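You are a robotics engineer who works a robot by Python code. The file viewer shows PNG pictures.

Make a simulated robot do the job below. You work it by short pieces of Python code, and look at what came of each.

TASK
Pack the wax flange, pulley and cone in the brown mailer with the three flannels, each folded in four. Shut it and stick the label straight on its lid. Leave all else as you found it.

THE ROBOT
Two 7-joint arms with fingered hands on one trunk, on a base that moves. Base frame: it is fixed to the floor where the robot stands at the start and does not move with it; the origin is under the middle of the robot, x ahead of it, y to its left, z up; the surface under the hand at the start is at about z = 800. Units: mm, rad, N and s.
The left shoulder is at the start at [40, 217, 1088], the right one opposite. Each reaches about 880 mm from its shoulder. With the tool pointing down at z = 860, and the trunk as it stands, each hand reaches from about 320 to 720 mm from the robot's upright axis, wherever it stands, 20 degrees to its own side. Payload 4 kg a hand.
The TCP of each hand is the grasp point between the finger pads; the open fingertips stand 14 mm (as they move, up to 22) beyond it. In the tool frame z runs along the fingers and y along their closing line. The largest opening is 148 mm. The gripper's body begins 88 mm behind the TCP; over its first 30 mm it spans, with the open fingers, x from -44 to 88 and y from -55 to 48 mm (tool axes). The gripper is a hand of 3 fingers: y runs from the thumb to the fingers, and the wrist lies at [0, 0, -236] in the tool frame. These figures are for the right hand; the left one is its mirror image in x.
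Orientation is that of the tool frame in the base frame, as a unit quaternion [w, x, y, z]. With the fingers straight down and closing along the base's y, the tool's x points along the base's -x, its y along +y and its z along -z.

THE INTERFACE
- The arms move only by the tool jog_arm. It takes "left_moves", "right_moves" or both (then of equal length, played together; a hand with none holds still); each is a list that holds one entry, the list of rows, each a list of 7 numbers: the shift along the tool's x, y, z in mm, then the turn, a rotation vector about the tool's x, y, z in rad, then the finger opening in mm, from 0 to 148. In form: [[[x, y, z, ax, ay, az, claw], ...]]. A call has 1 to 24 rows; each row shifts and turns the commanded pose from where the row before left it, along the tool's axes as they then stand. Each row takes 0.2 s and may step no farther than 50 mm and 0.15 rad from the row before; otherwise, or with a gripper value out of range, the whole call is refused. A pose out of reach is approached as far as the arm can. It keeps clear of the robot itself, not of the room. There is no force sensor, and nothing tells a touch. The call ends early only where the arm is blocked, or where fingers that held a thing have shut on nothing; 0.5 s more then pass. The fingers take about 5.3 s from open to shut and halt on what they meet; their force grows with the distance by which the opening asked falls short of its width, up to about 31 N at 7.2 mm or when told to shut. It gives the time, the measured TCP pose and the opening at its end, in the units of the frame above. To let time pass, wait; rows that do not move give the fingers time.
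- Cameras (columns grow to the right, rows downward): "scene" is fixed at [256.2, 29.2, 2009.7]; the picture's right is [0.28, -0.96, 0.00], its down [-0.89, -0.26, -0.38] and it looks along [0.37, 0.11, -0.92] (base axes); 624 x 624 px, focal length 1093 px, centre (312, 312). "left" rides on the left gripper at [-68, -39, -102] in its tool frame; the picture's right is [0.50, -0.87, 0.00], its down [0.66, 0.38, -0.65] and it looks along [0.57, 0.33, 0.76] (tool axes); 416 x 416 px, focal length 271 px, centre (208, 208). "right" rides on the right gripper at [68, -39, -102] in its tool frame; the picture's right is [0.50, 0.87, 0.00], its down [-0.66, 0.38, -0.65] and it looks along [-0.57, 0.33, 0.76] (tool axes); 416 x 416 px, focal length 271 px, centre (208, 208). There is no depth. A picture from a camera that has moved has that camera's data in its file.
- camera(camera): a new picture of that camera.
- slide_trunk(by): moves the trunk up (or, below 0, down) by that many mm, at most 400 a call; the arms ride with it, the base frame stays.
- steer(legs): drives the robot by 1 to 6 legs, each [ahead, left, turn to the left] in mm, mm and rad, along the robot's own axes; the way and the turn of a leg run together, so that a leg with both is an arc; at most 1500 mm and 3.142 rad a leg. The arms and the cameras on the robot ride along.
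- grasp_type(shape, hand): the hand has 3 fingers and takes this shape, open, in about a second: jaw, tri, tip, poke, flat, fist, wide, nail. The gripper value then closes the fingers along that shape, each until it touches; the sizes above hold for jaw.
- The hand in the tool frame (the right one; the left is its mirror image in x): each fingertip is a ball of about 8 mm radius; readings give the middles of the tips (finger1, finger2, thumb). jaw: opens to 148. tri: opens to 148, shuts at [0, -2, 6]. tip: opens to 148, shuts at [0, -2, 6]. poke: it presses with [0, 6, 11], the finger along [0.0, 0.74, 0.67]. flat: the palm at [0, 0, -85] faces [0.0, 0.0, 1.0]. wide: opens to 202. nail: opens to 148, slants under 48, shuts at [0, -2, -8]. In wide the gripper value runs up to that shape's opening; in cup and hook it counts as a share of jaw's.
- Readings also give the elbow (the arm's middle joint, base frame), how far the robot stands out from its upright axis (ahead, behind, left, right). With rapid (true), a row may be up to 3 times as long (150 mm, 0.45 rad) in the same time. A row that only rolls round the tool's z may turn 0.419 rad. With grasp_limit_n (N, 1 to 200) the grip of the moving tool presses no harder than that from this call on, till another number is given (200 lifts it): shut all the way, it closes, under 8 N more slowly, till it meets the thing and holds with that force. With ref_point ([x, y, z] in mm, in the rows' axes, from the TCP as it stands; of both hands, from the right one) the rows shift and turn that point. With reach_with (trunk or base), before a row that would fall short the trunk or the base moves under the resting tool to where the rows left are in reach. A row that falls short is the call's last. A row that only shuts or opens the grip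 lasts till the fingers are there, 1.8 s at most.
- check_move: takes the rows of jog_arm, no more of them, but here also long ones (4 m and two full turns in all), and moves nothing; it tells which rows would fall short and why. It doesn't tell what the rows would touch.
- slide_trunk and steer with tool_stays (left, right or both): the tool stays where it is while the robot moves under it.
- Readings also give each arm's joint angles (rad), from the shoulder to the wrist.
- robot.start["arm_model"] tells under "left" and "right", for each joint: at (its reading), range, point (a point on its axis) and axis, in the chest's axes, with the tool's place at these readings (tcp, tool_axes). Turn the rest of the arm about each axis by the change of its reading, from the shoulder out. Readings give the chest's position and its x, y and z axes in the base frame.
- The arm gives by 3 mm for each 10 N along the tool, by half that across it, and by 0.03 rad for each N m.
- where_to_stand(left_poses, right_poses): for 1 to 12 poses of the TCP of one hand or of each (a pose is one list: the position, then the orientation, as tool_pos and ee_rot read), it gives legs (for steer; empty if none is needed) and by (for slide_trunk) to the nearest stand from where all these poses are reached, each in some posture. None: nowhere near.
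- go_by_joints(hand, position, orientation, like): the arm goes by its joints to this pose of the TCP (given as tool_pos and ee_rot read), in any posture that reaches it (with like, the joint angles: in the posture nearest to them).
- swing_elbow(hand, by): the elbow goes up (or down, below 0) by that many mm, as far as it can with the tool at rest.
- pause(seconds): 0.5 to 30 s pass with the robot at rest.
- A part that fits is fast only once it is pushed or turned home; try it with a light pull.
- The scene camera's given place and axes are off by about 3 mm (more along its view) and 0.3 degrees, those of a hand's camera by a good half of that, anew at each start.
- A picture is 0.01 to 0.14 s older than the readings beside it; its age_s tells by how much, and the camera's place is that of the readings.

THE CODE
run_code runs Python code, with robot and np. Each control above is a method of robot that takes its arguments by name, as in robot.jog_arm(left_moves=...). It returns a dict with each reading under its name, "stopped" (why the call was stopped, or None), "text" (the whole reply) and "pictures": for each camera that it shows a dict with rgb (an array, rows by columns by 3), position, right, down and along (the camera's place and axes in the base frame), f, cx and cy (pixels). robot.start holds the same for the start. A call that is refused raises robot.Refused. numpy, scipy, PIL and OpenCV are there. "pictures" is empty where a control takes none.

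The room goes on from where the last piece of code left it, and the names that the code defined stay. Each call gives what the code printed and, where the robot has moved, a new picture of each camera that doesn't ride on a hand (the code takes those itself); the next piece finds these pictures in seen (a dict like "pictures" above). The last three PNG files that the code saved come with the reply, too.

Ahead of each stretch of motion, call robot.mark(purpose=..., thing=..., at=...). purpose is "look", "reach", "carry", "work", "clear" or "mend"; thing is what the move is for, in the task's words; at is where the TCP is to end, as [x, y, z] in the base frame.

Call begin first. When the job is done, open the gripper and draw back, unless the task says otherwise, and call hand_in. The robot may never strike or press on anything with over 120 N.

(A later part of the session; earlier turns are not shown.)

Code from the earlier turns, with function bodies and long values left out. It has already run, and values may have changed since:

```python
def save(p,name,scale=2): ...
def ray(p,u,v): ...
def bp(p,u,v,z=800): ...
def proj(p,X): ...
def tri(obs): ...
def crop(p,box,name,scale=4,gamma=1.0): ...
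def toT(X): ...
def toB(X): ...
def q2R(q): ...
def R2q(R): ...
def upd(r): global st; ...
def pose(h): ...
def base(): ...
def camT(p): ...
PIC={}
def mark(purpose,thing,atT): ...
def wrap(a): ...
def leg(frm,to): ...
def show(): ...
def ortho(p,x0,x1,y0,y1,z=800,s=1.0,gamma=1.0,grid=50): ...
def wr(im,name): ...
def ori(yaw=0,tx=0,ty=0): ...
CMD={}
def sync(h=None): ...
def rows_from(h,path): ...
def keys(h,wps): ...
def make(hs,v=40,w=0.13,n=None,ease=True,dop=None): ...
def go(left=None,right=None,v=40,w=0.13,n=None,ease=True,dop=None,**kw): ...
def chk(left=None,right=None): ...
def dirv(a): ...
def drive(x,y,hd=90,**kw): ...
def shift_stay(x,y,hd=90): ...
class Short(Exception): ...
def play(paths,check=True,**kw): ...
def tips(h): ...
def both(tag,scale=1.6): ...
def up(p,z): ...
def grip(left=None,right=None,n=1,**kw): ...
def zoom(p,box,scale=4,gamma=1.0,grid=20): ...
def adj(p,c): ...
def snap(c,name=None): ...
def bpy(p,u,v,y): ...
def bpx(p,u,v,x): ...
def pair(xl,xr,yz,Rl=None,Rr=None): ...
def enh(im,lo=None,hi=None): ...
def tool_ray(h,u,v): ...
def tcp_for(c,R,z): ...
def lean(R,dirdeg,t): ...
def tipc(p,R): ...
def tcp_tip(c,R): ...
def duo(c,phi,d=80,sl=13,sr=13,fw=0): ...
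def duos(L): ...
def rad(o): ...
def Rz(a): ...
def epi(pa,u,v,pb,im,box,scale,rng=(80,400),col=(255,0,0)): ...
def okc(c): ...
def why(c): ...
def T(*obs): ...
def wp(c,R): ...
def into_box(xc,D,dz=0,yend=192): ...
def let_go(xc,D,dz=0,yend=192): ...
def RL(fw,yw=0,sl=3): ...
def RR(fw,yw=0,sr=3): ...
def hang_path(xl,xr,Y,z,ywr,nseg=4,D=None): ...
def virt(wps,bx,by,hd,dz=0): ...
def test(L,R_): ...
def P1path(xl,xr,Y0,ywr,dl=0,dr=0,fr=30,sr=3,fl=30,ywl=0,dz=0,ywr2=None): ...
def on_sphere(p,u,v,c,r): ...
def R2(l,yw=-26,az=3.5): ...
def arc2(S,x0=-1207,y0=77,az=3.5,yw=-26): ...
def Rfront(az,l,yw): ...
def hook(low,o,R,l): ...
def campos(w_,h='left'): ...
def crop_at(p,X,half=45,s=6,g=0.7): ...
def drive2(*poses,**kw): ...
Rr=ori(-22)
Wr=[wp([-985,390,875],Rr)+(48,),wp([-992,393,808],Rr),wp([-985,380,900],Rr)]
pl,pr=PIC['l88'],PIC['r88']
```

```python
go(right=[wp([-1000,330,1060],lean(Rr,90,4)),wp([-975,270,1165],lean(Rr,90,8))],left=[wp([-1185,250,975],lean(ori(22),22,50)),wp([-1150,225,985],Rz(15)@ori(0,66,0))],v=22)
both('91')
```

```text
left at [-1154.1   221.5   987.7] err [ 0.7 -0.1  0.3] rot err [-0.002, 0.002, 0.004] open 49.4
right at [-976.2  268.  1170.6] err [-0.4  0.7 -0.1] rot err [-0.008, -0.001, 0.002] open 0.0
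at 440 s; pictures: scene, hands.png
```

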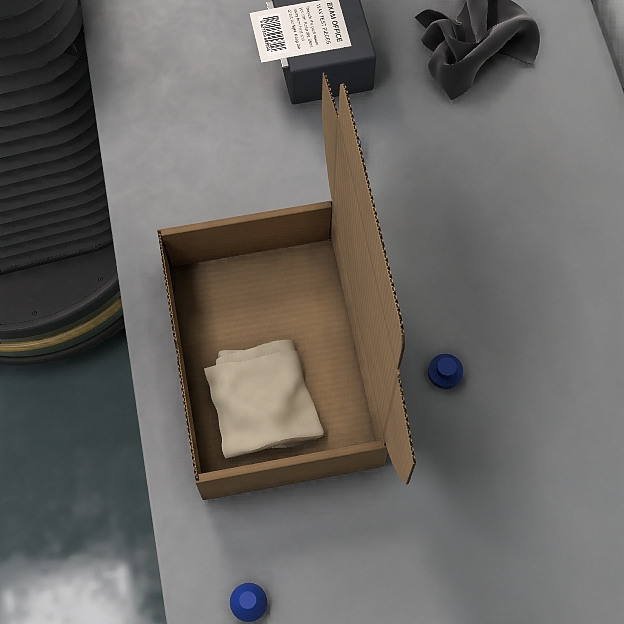

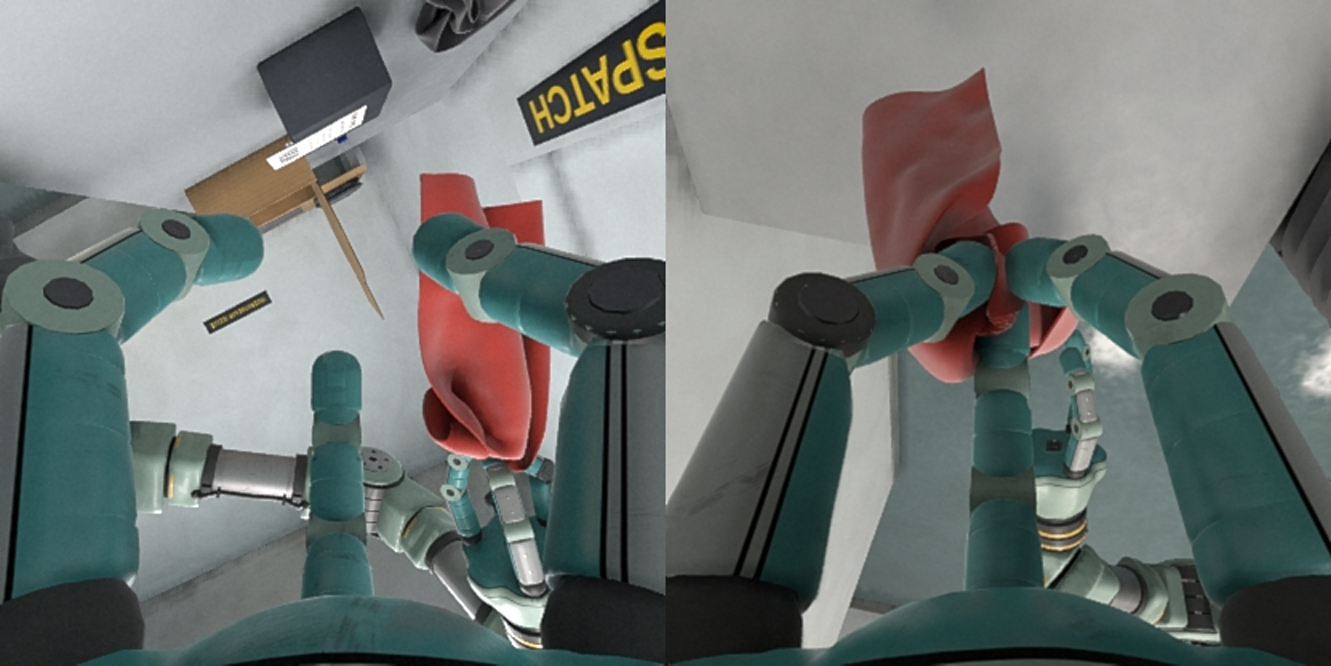

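```python
pl,pr=PIC['l91'],PIC['r91']
wr(zoom(pl,[245,95,365,320],5,0.6,10),'a.png')
wr(zoom(pr,[115,35,265,245],5,0.6,10),'b.png')
T((pl,263,108),(pr,198,42)); T((pl,296,110),(pr,125,68))
print(tipc(*pose('right')),tips('right'))
```

```text
[-952.  311.  961.] err 0.1 from left 222
[-973.  356.  988.] err 20.2 from left 226
[-975.45  270.63 1164.9 ] [[-969.26  261.72 1161.5 ]
 [-985.31  268.55 1163.2 ]
 [-973.74  278.52 1164.13]]
at 440 s; pictures: a.png, b.png
```

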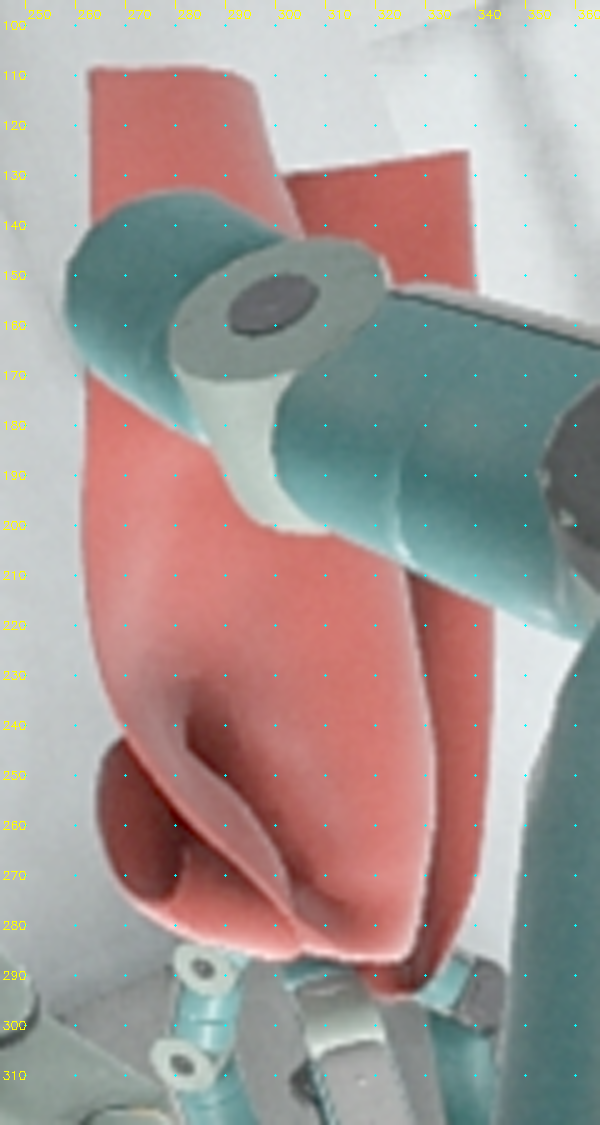

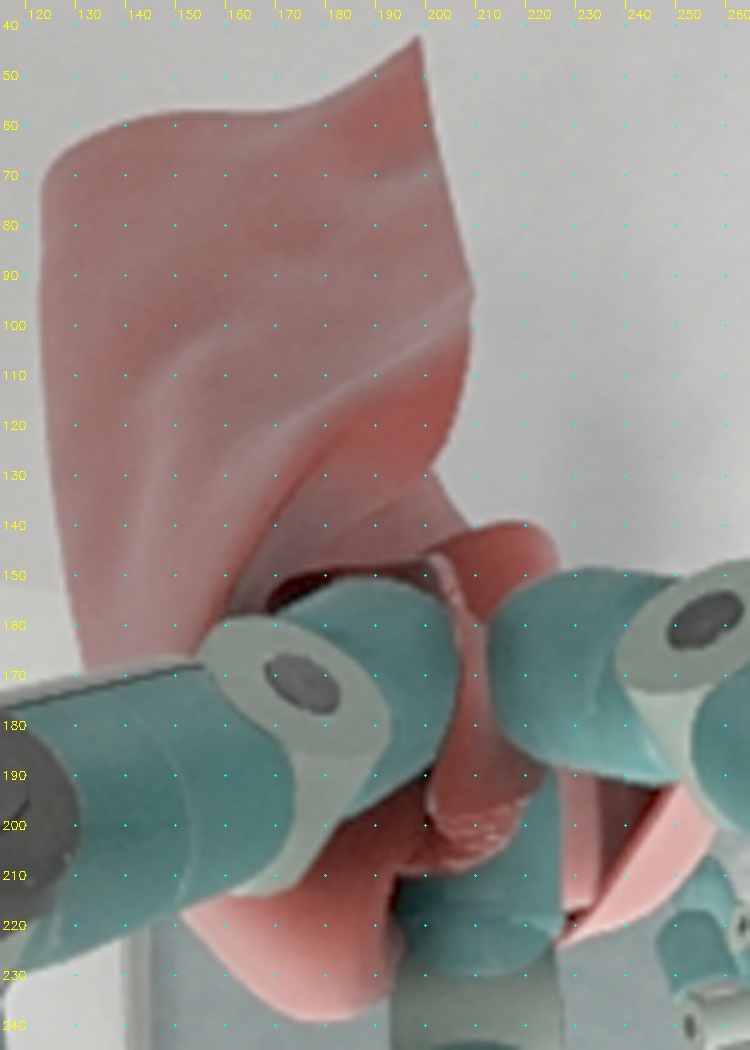

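```python
mark('carry','red flannel',[-1000,90,1170])
drive(-1060,-425,90); show()
go(right=[wp([-1010,100,1172],lean(ori(-105),100,8))],left=[wp([-1130,45,990],Rz(20)@ori(0,72,0))+(44,)],v=25,w=0.14)
show(); both('92')
```

```text
t 442.7 base [-1068.  -427.] 90.5 chest z 1086.9
left [-1207.8    40.9   987.1] y [ 0.19 -0.98  0.  ] z [ 0.9   0.17 -0.41] open 49.4 jaw q [1.121, 1.082, -0.972, 1.983, 2.423, -1.025, -2.04] elb [-1594.  -210.  1019.]
right [-1026.7    73.2  1169.7] y [-0.45 -0.89 -0.13] z [ 0.01  0.14 -0.99] open 0.0 jaw q [2.203, 0.215, -1.543, 1.262, -2.016, 2.337, 0.709] elb [-802.  -93. 1303.]
left at [-1135.4    40.6   992.4] err [-0.7 -0.6  0.5] rot err [-0.002, -0.001, 0.002] open 44.0
right at [-1012.1    99.1  1178.4] err [-0.4 -0.6  0.3] rot err [0.002, -0.004, 0.006] open 0.0
t 446.3 base [-1068.  -427.] 90.5 chest z 1086.9
left [-1135.4    40.6   992.4] y [ 0.34 -0.94  0.  ] z [ 0.89  0.33 -0.31] open 44.0 jaw q [1.124, 0.995, -1.061, 2.199, 1.792, -0.651, -1.587] elb [-1576.  -186.  1005.]
right [-1012.1    99.1  1178.4] y [-0.97  0.25  0.06] z [-0.02  0.14 -0.99] open 0.0 jaw q [2.142, 0.215, -1.449, 1.143, -2.203, 2.459, 1.897] elb [-802.  -82. 1287.]
at 447 s; pictures: scene, hands.png
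```

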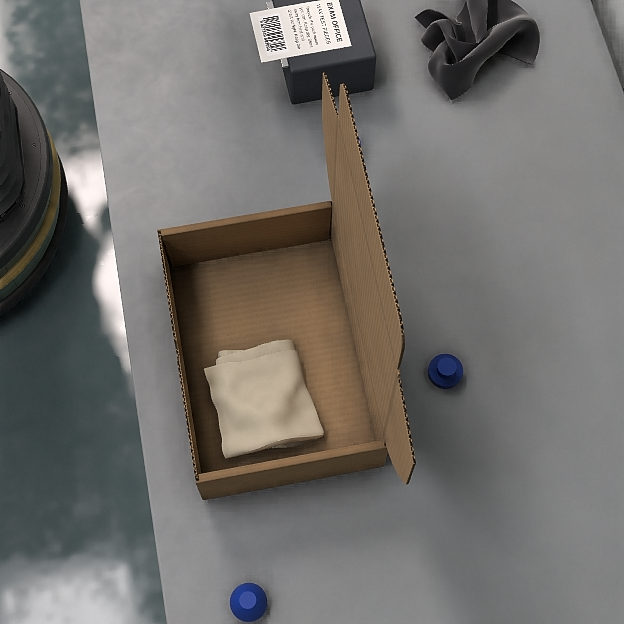

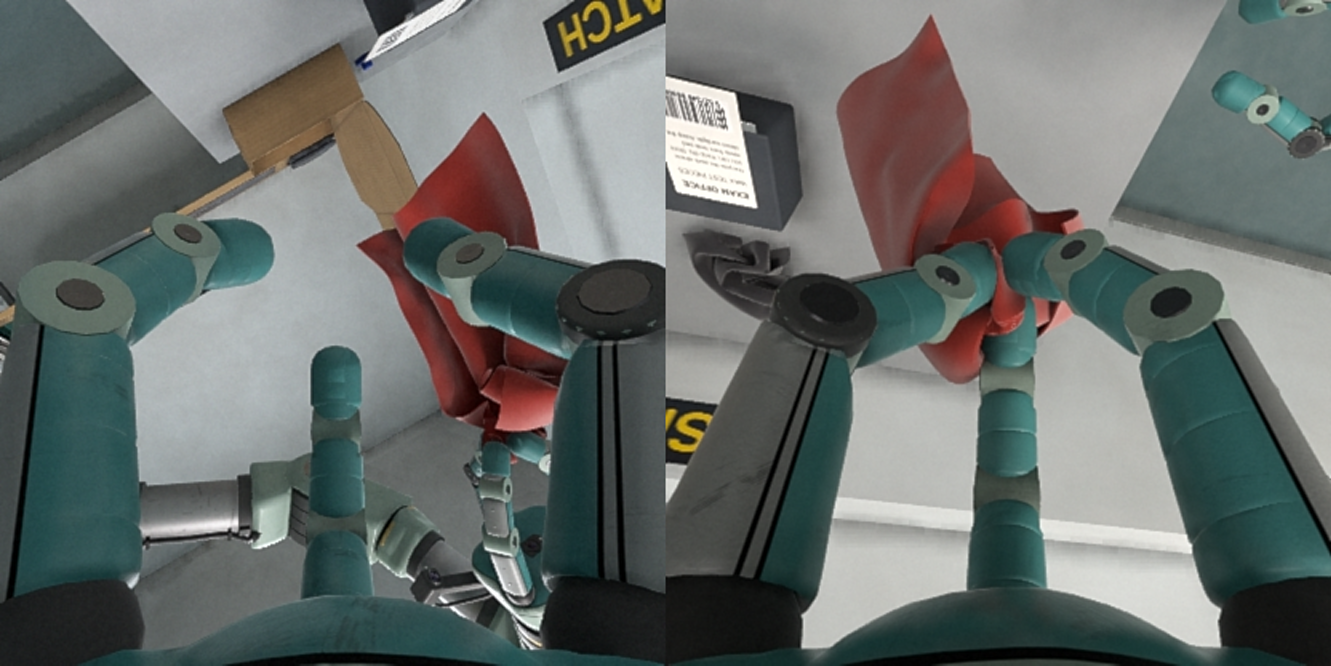

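```python
pl,pr=PIC['l92'],PIC['r92']
T((pl,222,153),(pr,166,9)); T((pl,303,70),(pr,166,9))
box=np.array([90,0,290,250]); im=zoom(pr,box,4,0.6,20)
for uv,col in [((222,153),(0,255,255)),((303,70),(0,255,0)),((247,134),(0,0,255)),((242,143),(255,255,0))]: epi(pl,*uv,pr,im,box,4,col=col)
wr(im,'a.png'); wr(zoom(pl,[200,60,360,310],4,0.6,20),'b.png')
```

```text
[-968.   78. 1006.] err 0.9 from left 172
[-985.  131.  963.] err 52.4 from left 178
at 447 s; pictures: a.png, b.png
```

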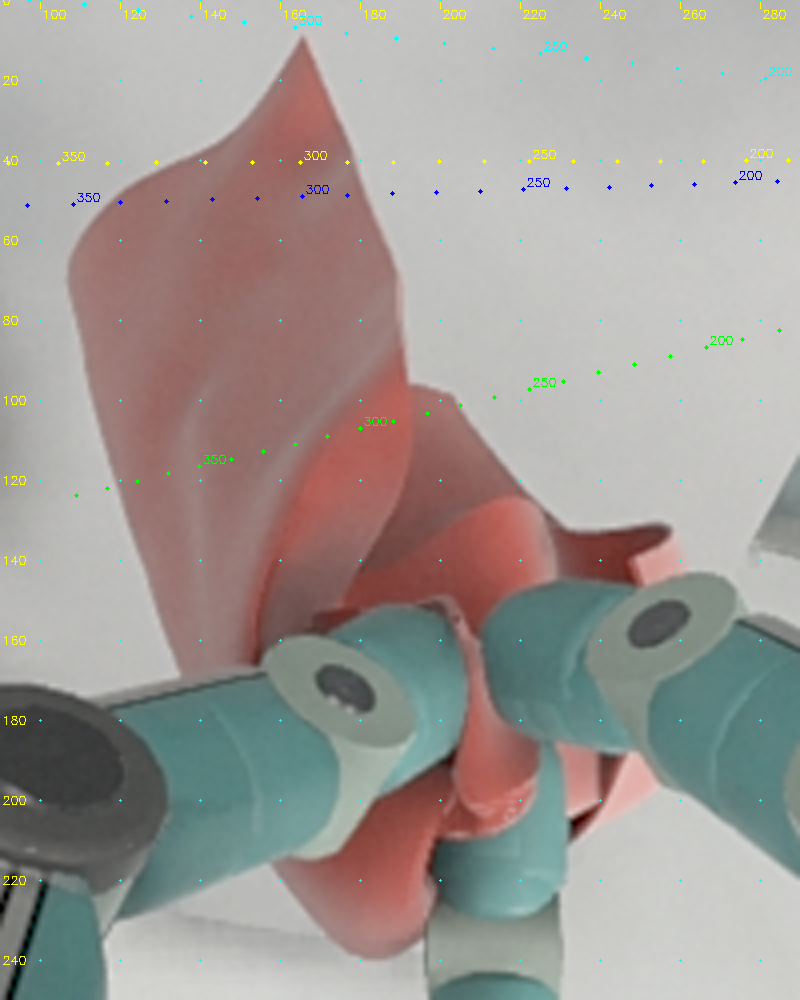

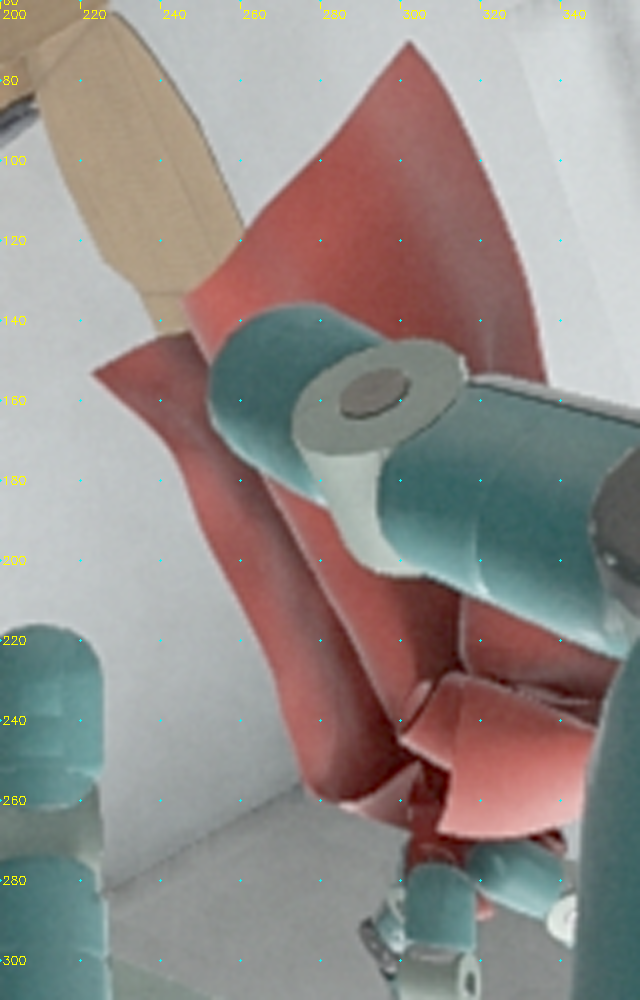

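```python
cp=tipc(*pose('right')); print(cp,pl['position'])
for uv in [(247,134),(242,143),(303,70),(243,172),(262,205),(275,195)]:
    o,d=ray(pl,*uv); print(uv,[(t,np.round(o+d*t).astype(int).tolist(),int(np.linalg.norm(o+d*t-cp))) for t in (270,290,310,330)])
T((pl,243,172),(pr,189,68)); T((pl,242,143),(pr,140,38))
```

```text
[-1010.34    99.4   1172.35] [-1258.99    35.14   958.77]
(247, 134) [(270, [-1000, 102, 997], 175), (290, [-981, 107, 1000], 175), (310, [-962, 112, 1003], 176), (330, [-943, 117, 1006], 180)]
(242, 143) [(270, [-999, 94, 1002], 170), (290, [-980, 99, 1006], 169), (310, [-961, 103, 1009], 171), (330, [-941, 107, 1012], 174)]
(303, 70) [(270, [-1021, 163, 970], 211), (290, [-1004, 172, 971], 213), (310, [-986, 182, 972], 217), (330, [-969, 191, 973], 223)]
(243, 172) [(270, [-1002, 82, 1027], 146), (290, [-983, 86, 1032], 143), (310, [-964, 89, 1037], 143), (330, [-945, 93, 1042], 145)]
(262, 205) [(270, [-1014, 82, 1062], 111), (290, [-996, 86, 1070], 104), (310, [-978, 89, 1078], 100), (330, [-960, 93, 1085], 100)]
(275, 195) [(270, [-1016, 97, 1059], 113), (290, [-998, 102, 1066], 106), (310, [-980, 107, 1074], 103), (330, [-962, 111, 1081], 103)]
[-991.   95. 1035.] err 15.9 from left 160
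[-950.  105. 1010.] err 1.4 from left 197
at 447 s; pictures: none, as the robot has not moved
```

```python
mark('reach','red flannel',[-1070,100,990])
go(right=[wp([-990,100,1172],lean(ori(-22),100,8))],left=[wp([-1150,70,985],Rz(15)@ori(0,72,0))+(44,)],v=25,w=0.12)
both('93')
pl,pr=PIC['l93'],PIC['r93']
```

```text
left at [-1154.9    66.    987.2] err [ 0.1 -0.6  0.3] rot err [-0.002, -0.002, 0.001] open 44.0
right at [-989.9   96.9 1177.6] err [ 0.8 -0.4 -0.1] rot err [0.002, 0.002, 0.002] open 0.0
at 451 s; pictures: scene, hands.png
```

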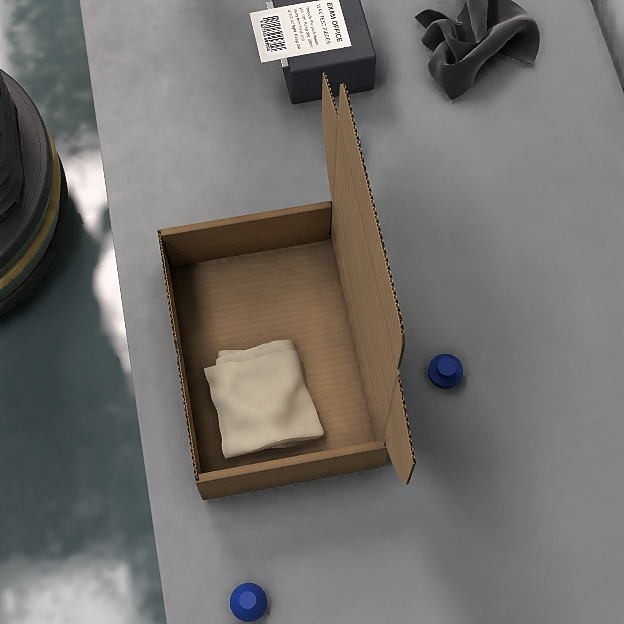

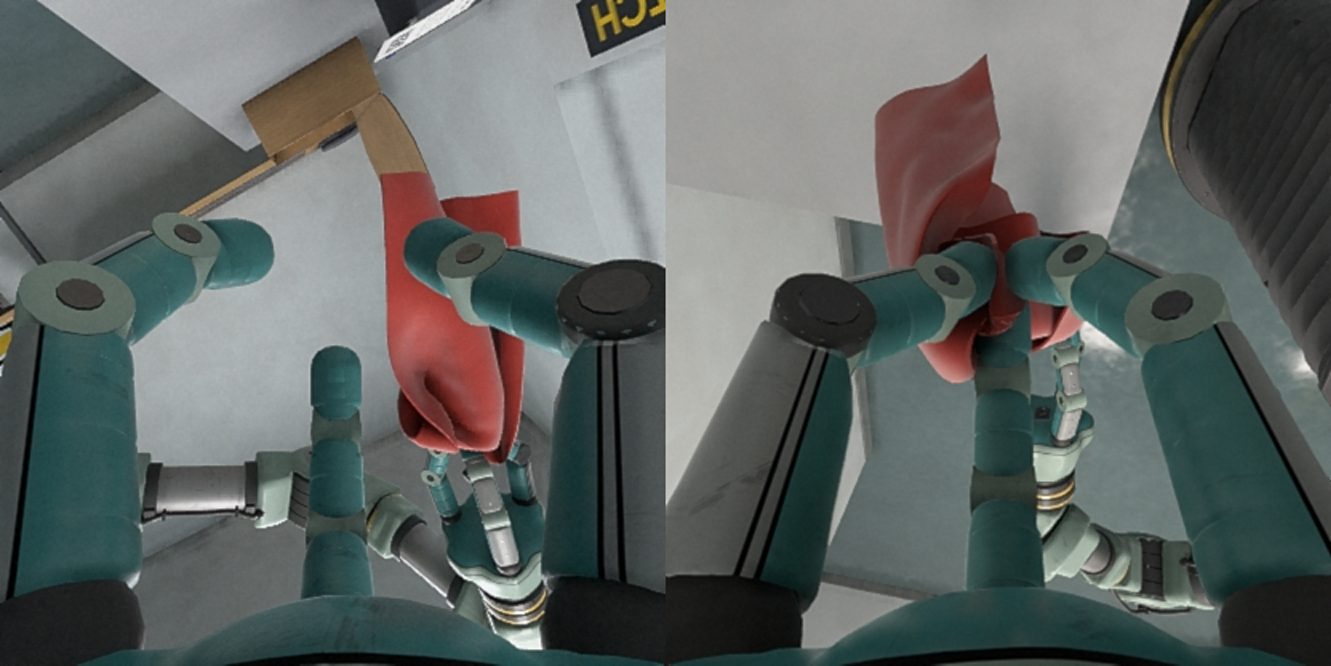

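```python
def moved(p,c0,c1,deg):
    q=dict(p); Rd=Rz(deg); q['position']=Rd@(p['position']-c0)+c1
    for k in ('right','down','along'): q[k]=Rd@p[k]
    return q
cp2=tipc(*pose('right'))
q=moved(PIC['l92'],cp,cp2,83)
C=T((pl,238,109),(q,303,70)); T((pl,268,108),(q,262,120)); T((pl,240,170),(q,332,130))
T((pl,324,119),(pr,134,70))
print(cp2)
for uv in [(238,109),(266,108),(240,150),(241,190)]:
    o,d=ray(pl,*uv); print(uv,[(t,np.round(o+d*t).astype(int).tolist(),int(np.linalg.norm(o+d*t-cp2))) for t in (210,230,250,270)])
```

```text
[-1059.   110.   968.] err 3.1 from left 107
[-1015.   143.   988.] err 8.1 from left 160
[-1053.    89.  1018.] err 9.5 from left 109
[-997.  192. 1018.] err 3.5 from left 205
[-989.26   99.62 1171.9 ]
(238, 109) [(210, [-1072, 108, 965], 223), (230, [-1052, 112, 966], 215), (250, [-1033, 115, 967], 209), (270, [-1013, 119, 968], 205)]
(266, 108) [(210, [-1076, 126, 974], 218), (230, [-1057, 131, 975], 210), (250, [-1038, 136, 977], 203), (270, [-1019, 141, 979], 199)]
(240, 150) [(210, [-1073, 97, 992], 199), (230, [-1054, 99, 995], 188), (250, [-1034, 101, 999], 178), (270, [-1015, 104, 1002], 171)]
(241, 190) [(210, [-1079, 83, 1018], 178), (230, [-1060, 84, 1024], 164), (250, [-1041, 85, 1030], 151), (270, [-1022, 86, 1036], 139)]
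at 451 s; pictures: none, as the robot has not moved
```

```python
def Rflap(e1,e2,hand='left'):
    """tool z along e2 (into the cloth), tool x along e1 (up) for the left hand, -e1 for the right"""
    z=np.array(e2,float); z/=np.linalg.norm(z); x=np.array(e1,float); x-=z*(x@z); x/=np.linalg.norm(x)
    if hand=='right': x=-x
    return np.column_stack([x,np.cross(z,x),z])
print(CMD['left'][1][:,0])
Rl=Rflap([0.14,-0.3,0.91],[0.82,0.55,0.0])
c=np.array([-1046,113,985.])
go(left=[wp(c-Rl[:,2]*45,Rl)+(40,)],v=22)
both('94'); p4=PIC['l94']
wr(zoom(p4,[150,70,350,290],4,0.6,20),'a.png')
```

```text
[0.3  0.08 0.95]
left at [-1087.5    82.8   985. ] err [-0.2 -0.2  0.7] rot err [-0.002, 0.001, -0.003] open 39.6
at 452 s; pictures: scene, hands.png, a.png
```

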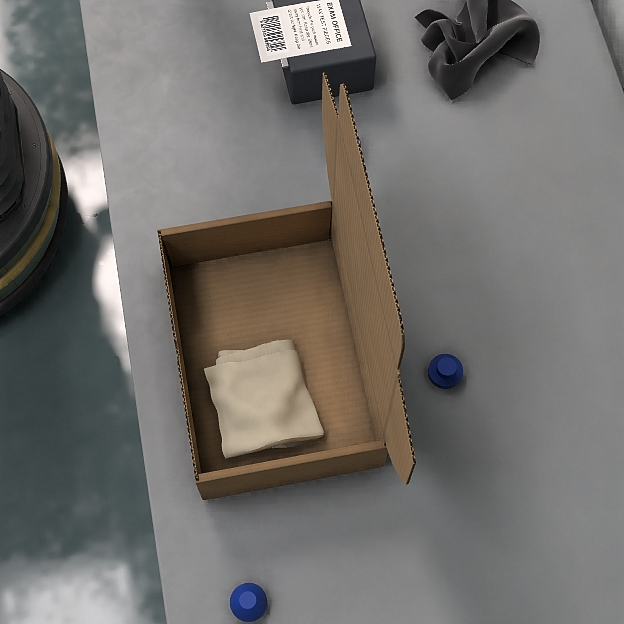

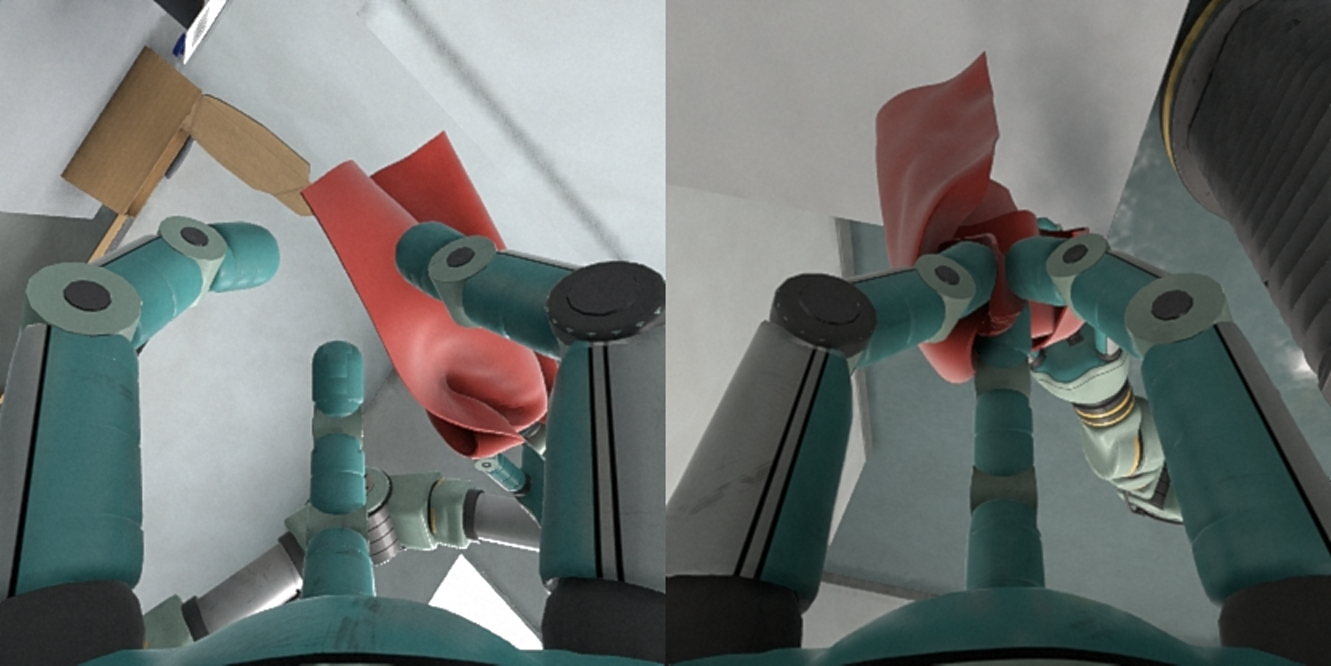

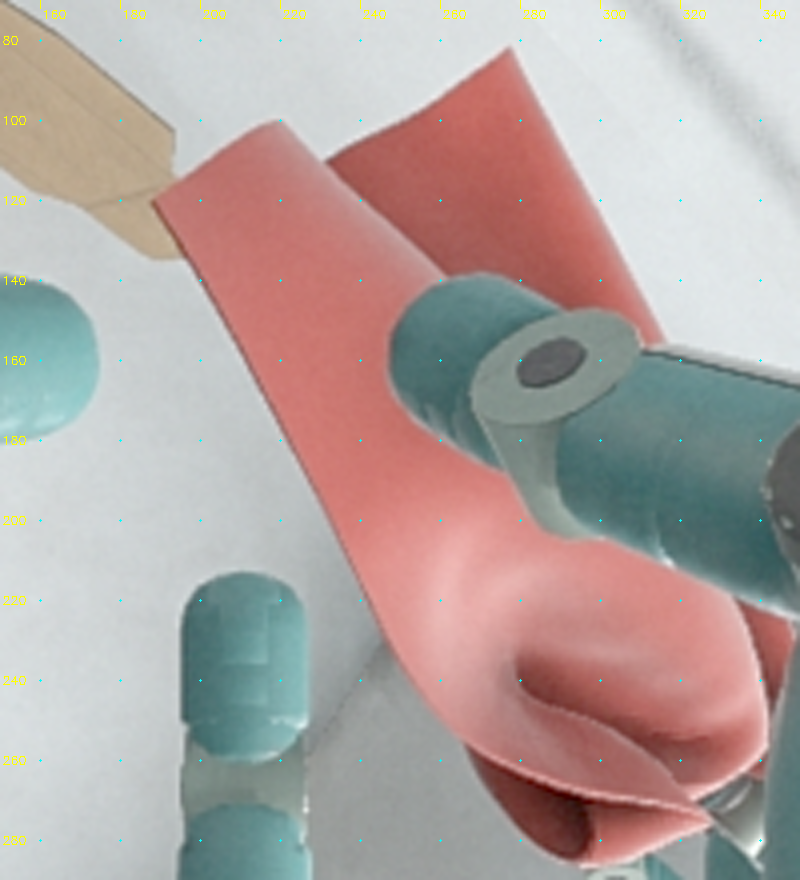

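```python
C=T((pl,238,109),(p4,188,120)); T((pl,266,108),(p4,219,100)); T((pl,324,119),(p4,278,82))
def edge_pts(pa,uvs,pb,poly):
    """intersect rays of pa with the polyline poly seen in pb"""
    out=[]; poly=np.array(poly,float)
    for uv in uvs:
        o,d=ray(pa,*uv); best=None
        for t in np.arange(80,450,0.5):
            q=proj(pb,o+d*t)
            for i in range(len(poly)-1):
                a_,b_=poly[i],poly[i+1]; s_=np.clip((q-a_)@(b_-a_)/np.sum((b_-a_)**2),0,1); e_=np.linalg.norm(q-a_-s_*(b_-a_))
                if best is None or e_<best[0]: best=(e_,o+d*t)
        out.append(best[1]); print(uv,np.round(best[1]),round(best[0],1))
    return np.array(out)
E=edge_pts(p4,[(201,141),(212,162),(232,198)],pl,[(238,109),(240,150),(241,190),(242,220)])
E2=edge_pts(p4,[(198,113),(208,105)],pl,[(238,109),(250,107),(266,108)])
```

```text
[-1043.   113.   967.] err 0.3 from left 57
[-1038.   136.   977.] err 0.5 from left 73
[-1006.   191.  1018.] err 0.5 from left 139
(201, 141) [-1047.   107.   979.] 0.0
(212, 162) [-1043.   102.   994.] 0.0
(232, 198) [-1046.    90.  1018.] 0.0
(198, 113) [-1047.   119.   968.] 0.0
(208, 105) [-1033.   131.   974.] 0.0
at 452 s; pictures: none, as the robot has not moved
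```

```python
Cw=np.array([-1043,113,967.])
def turn_about(h,C,deg):
    c0=tipc(*CMD[h]); return wp(Rz(deg)@(c0-C)+C,Rz(deg)@CMD[h][1])
Rl=Rflap([0,0,1],[0.78,0.6,0.14]); c=np.array([-1037,117,985.])
go(right=[turn_about('right',Cw,-20),turn_about('right',Cw,-40)],left=[wp(c-Rl[:,2]*50,Rl)+(40,),wp(c-Rl[:,2]*36,Rl)+(38,)],v=20,w=0.11)
both('95'); p5=PIC['l95']
wr(zoom(p5,[150,70,350,290],4,0.6,20),'a.png'); print(proj(p5,Cw))
```

```text
left at [-1068.1    89.8   979.5] err [ 0.7 -0.3  0.4] rot err [-0.003, 0.0, -0.001] open 38.0
right at [-1012.2    66.1  1177.4] err [ 0.7 -1.2 -0.3] rot err [-0.003, -0.001, -0.001] open 0.0
[200.37 129.57]
at 455 s; pictures: scene, hands.png, a.png
```

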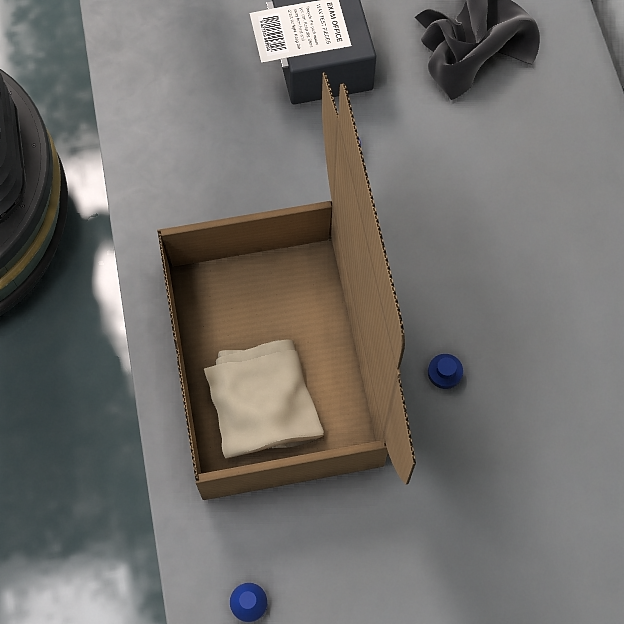

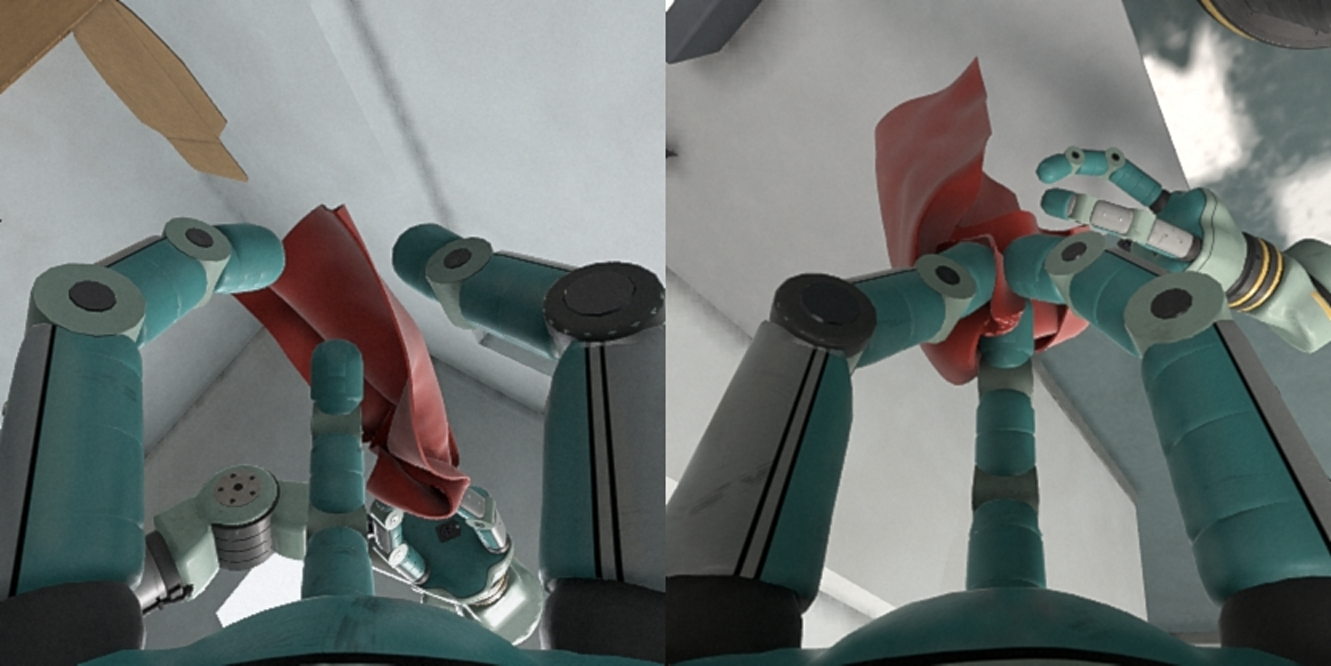

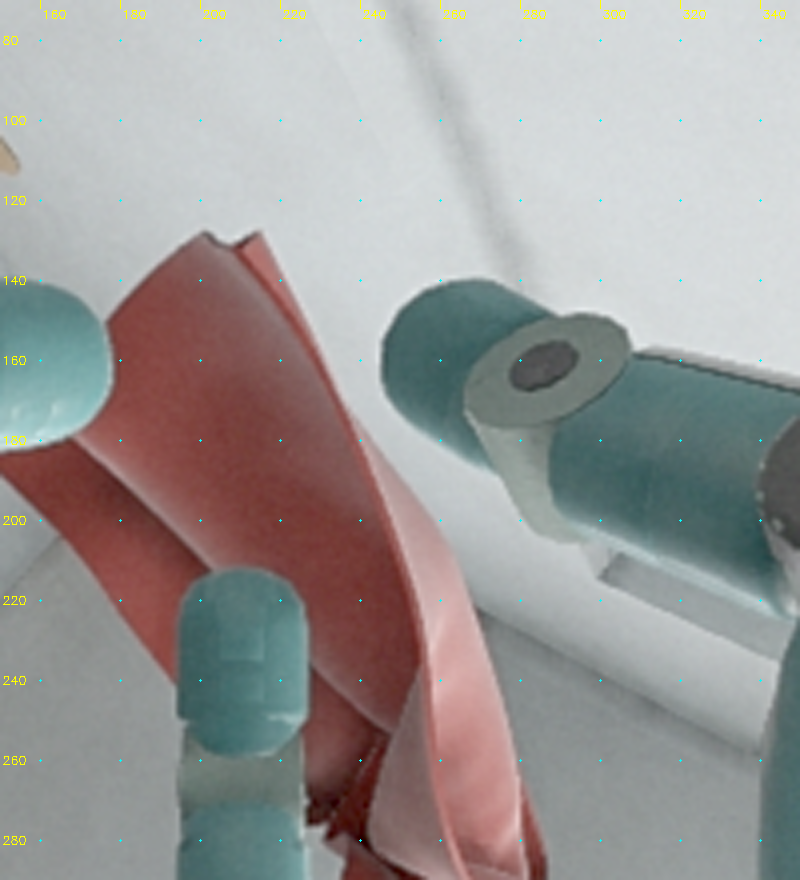

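```python
c=np.array([-1039,121,985.])
go(left=[wp(c,Rl)+(38,)],v=12)
both('96'); p6=PIC['l96']
wr(zoom(p6,[150,90,350,290],4,0.6,20),'a.png')
```

```text
left at [-1042.    115.    984.3] err [ 0.5 -0.8  0.1] rot err [-0.002, 0.0, -0.002] open 38.0
at 456 s; pictures: scene, hands.png, a.png
```

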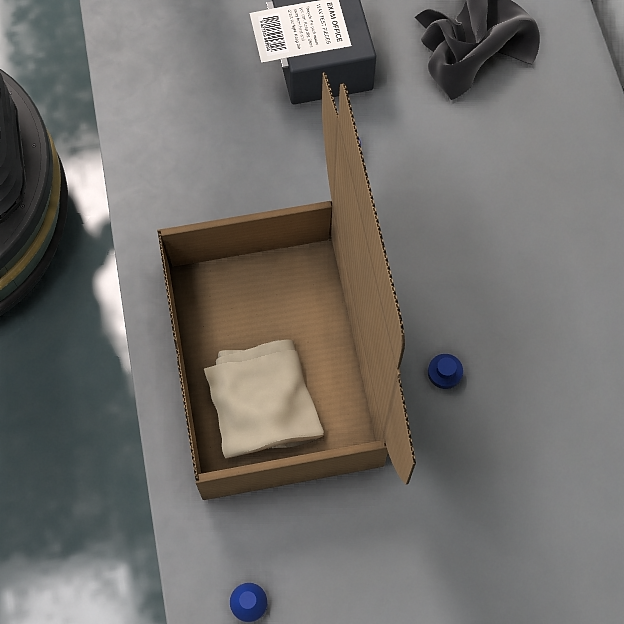

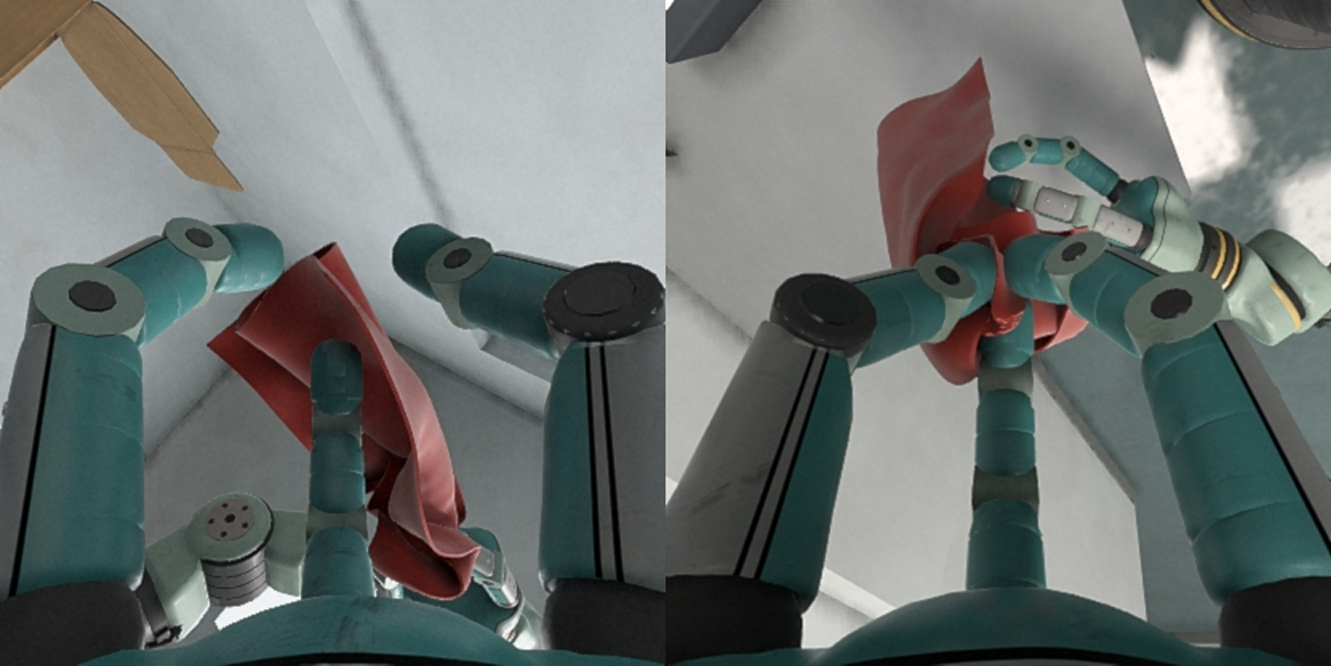

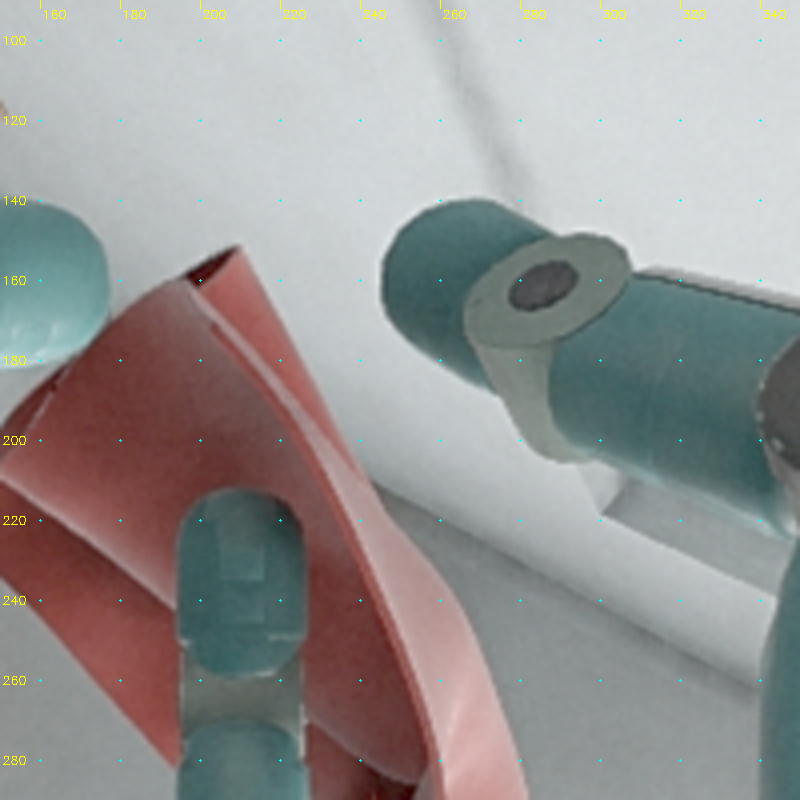

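```python
for a_,b_ in [((201,128),(196,160)),((201,128),(202,171)),((214,128),(210,152))]:
    X=T((p5,*a_),(p6,*b_)); p_,R_=pose('left'); print('  tool',np.round(R_.T@(X-tipc(p_,R_))))
print(proj(p6,Cw), proj(p6,tipc(*pose('left'))))
wr(zoom(p6,[175,140,255,230],10,0.5,10),'a.png');wr(zoom(p5,[175,110,255,200],10,0.5,10),'b.png')
```

```text
[-1013.   127.   985.] err 1.3 from left 32
  tool [-4. 10. 24.]
[-1048.   114.   966.] err 5.6 from left 20
  tool [-18.  -1. -14.]
[-978.  150. 1013.] err 0.0 from left 78
  tool [18. 13. 70.]
[190.38 171.37] [215.11 182.47]
at 456 s; pictures: a.png, b.png
```

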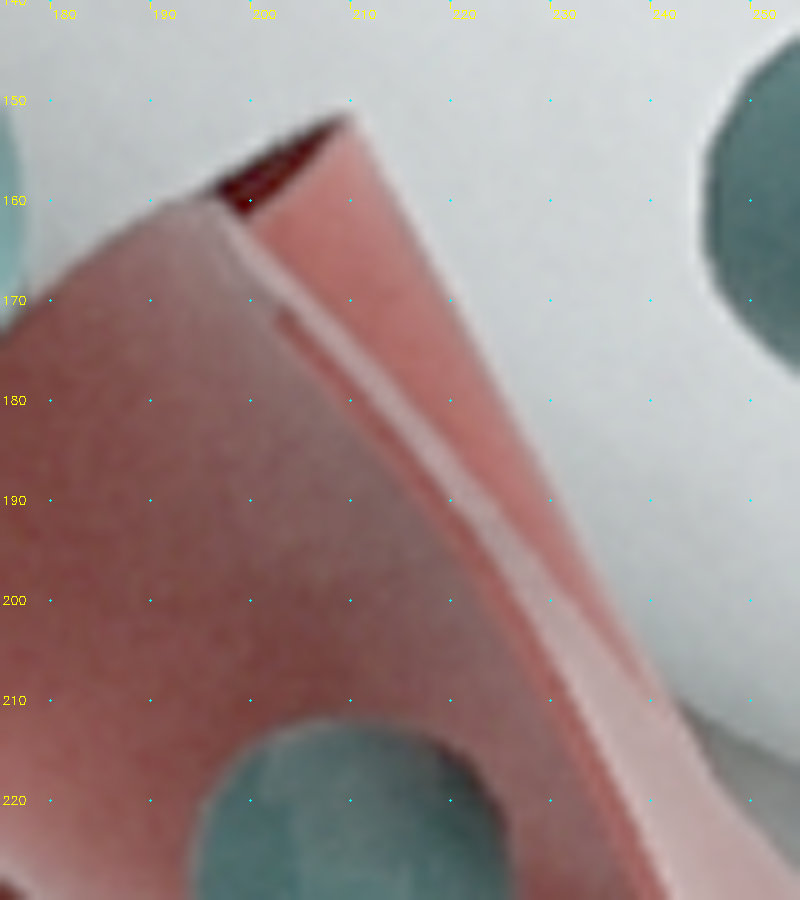

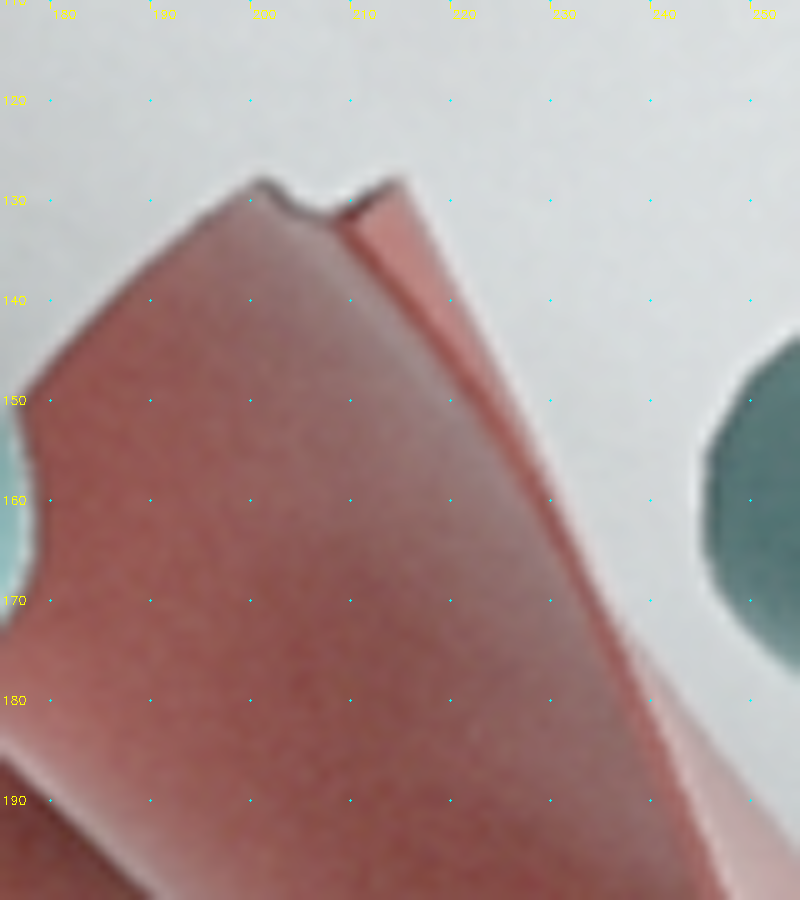

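```python
X=T((p5,208,132),(p6,202.5,171)); p_,R_=pose('left'); print('  tool',np.round(R_.T@(X-tipc(p_,R_))))
```

```text
[-1037.   119.   975.] err 1.0 from left 11
  tool [-10.   2.  -1.]
at 456 s; pictures: none, as the robot has not moved
```

```python
c=c+Rl[:,2]*11+Rl[:,0]*4+Rl[:,1]*1
go(left=[wp(c,Rl)+(38,)],v=12)
p7=snap('left','l97')
grip(left=0)
both('98')
wr(np.hstack([zoom(p7,[160,130,280,270],5,0.5,10),zoom(PIC['l98'],[160,130,280,270],5,0.5,10)]),'a.png')
```

```text
left at [-1033.1   120.7   989.5] err [ 0.6 -0.6 -0.2] rot err [-0.004, 0.002, -0.0] open 38.0
left at [-1033.4   120.5   989.9] err [ 0.3 -0.8  0.2] rot err [-0.002, 0.0, 0.0] open 0.0
at 460 s; pictures: scene, hands.png, a.png
```

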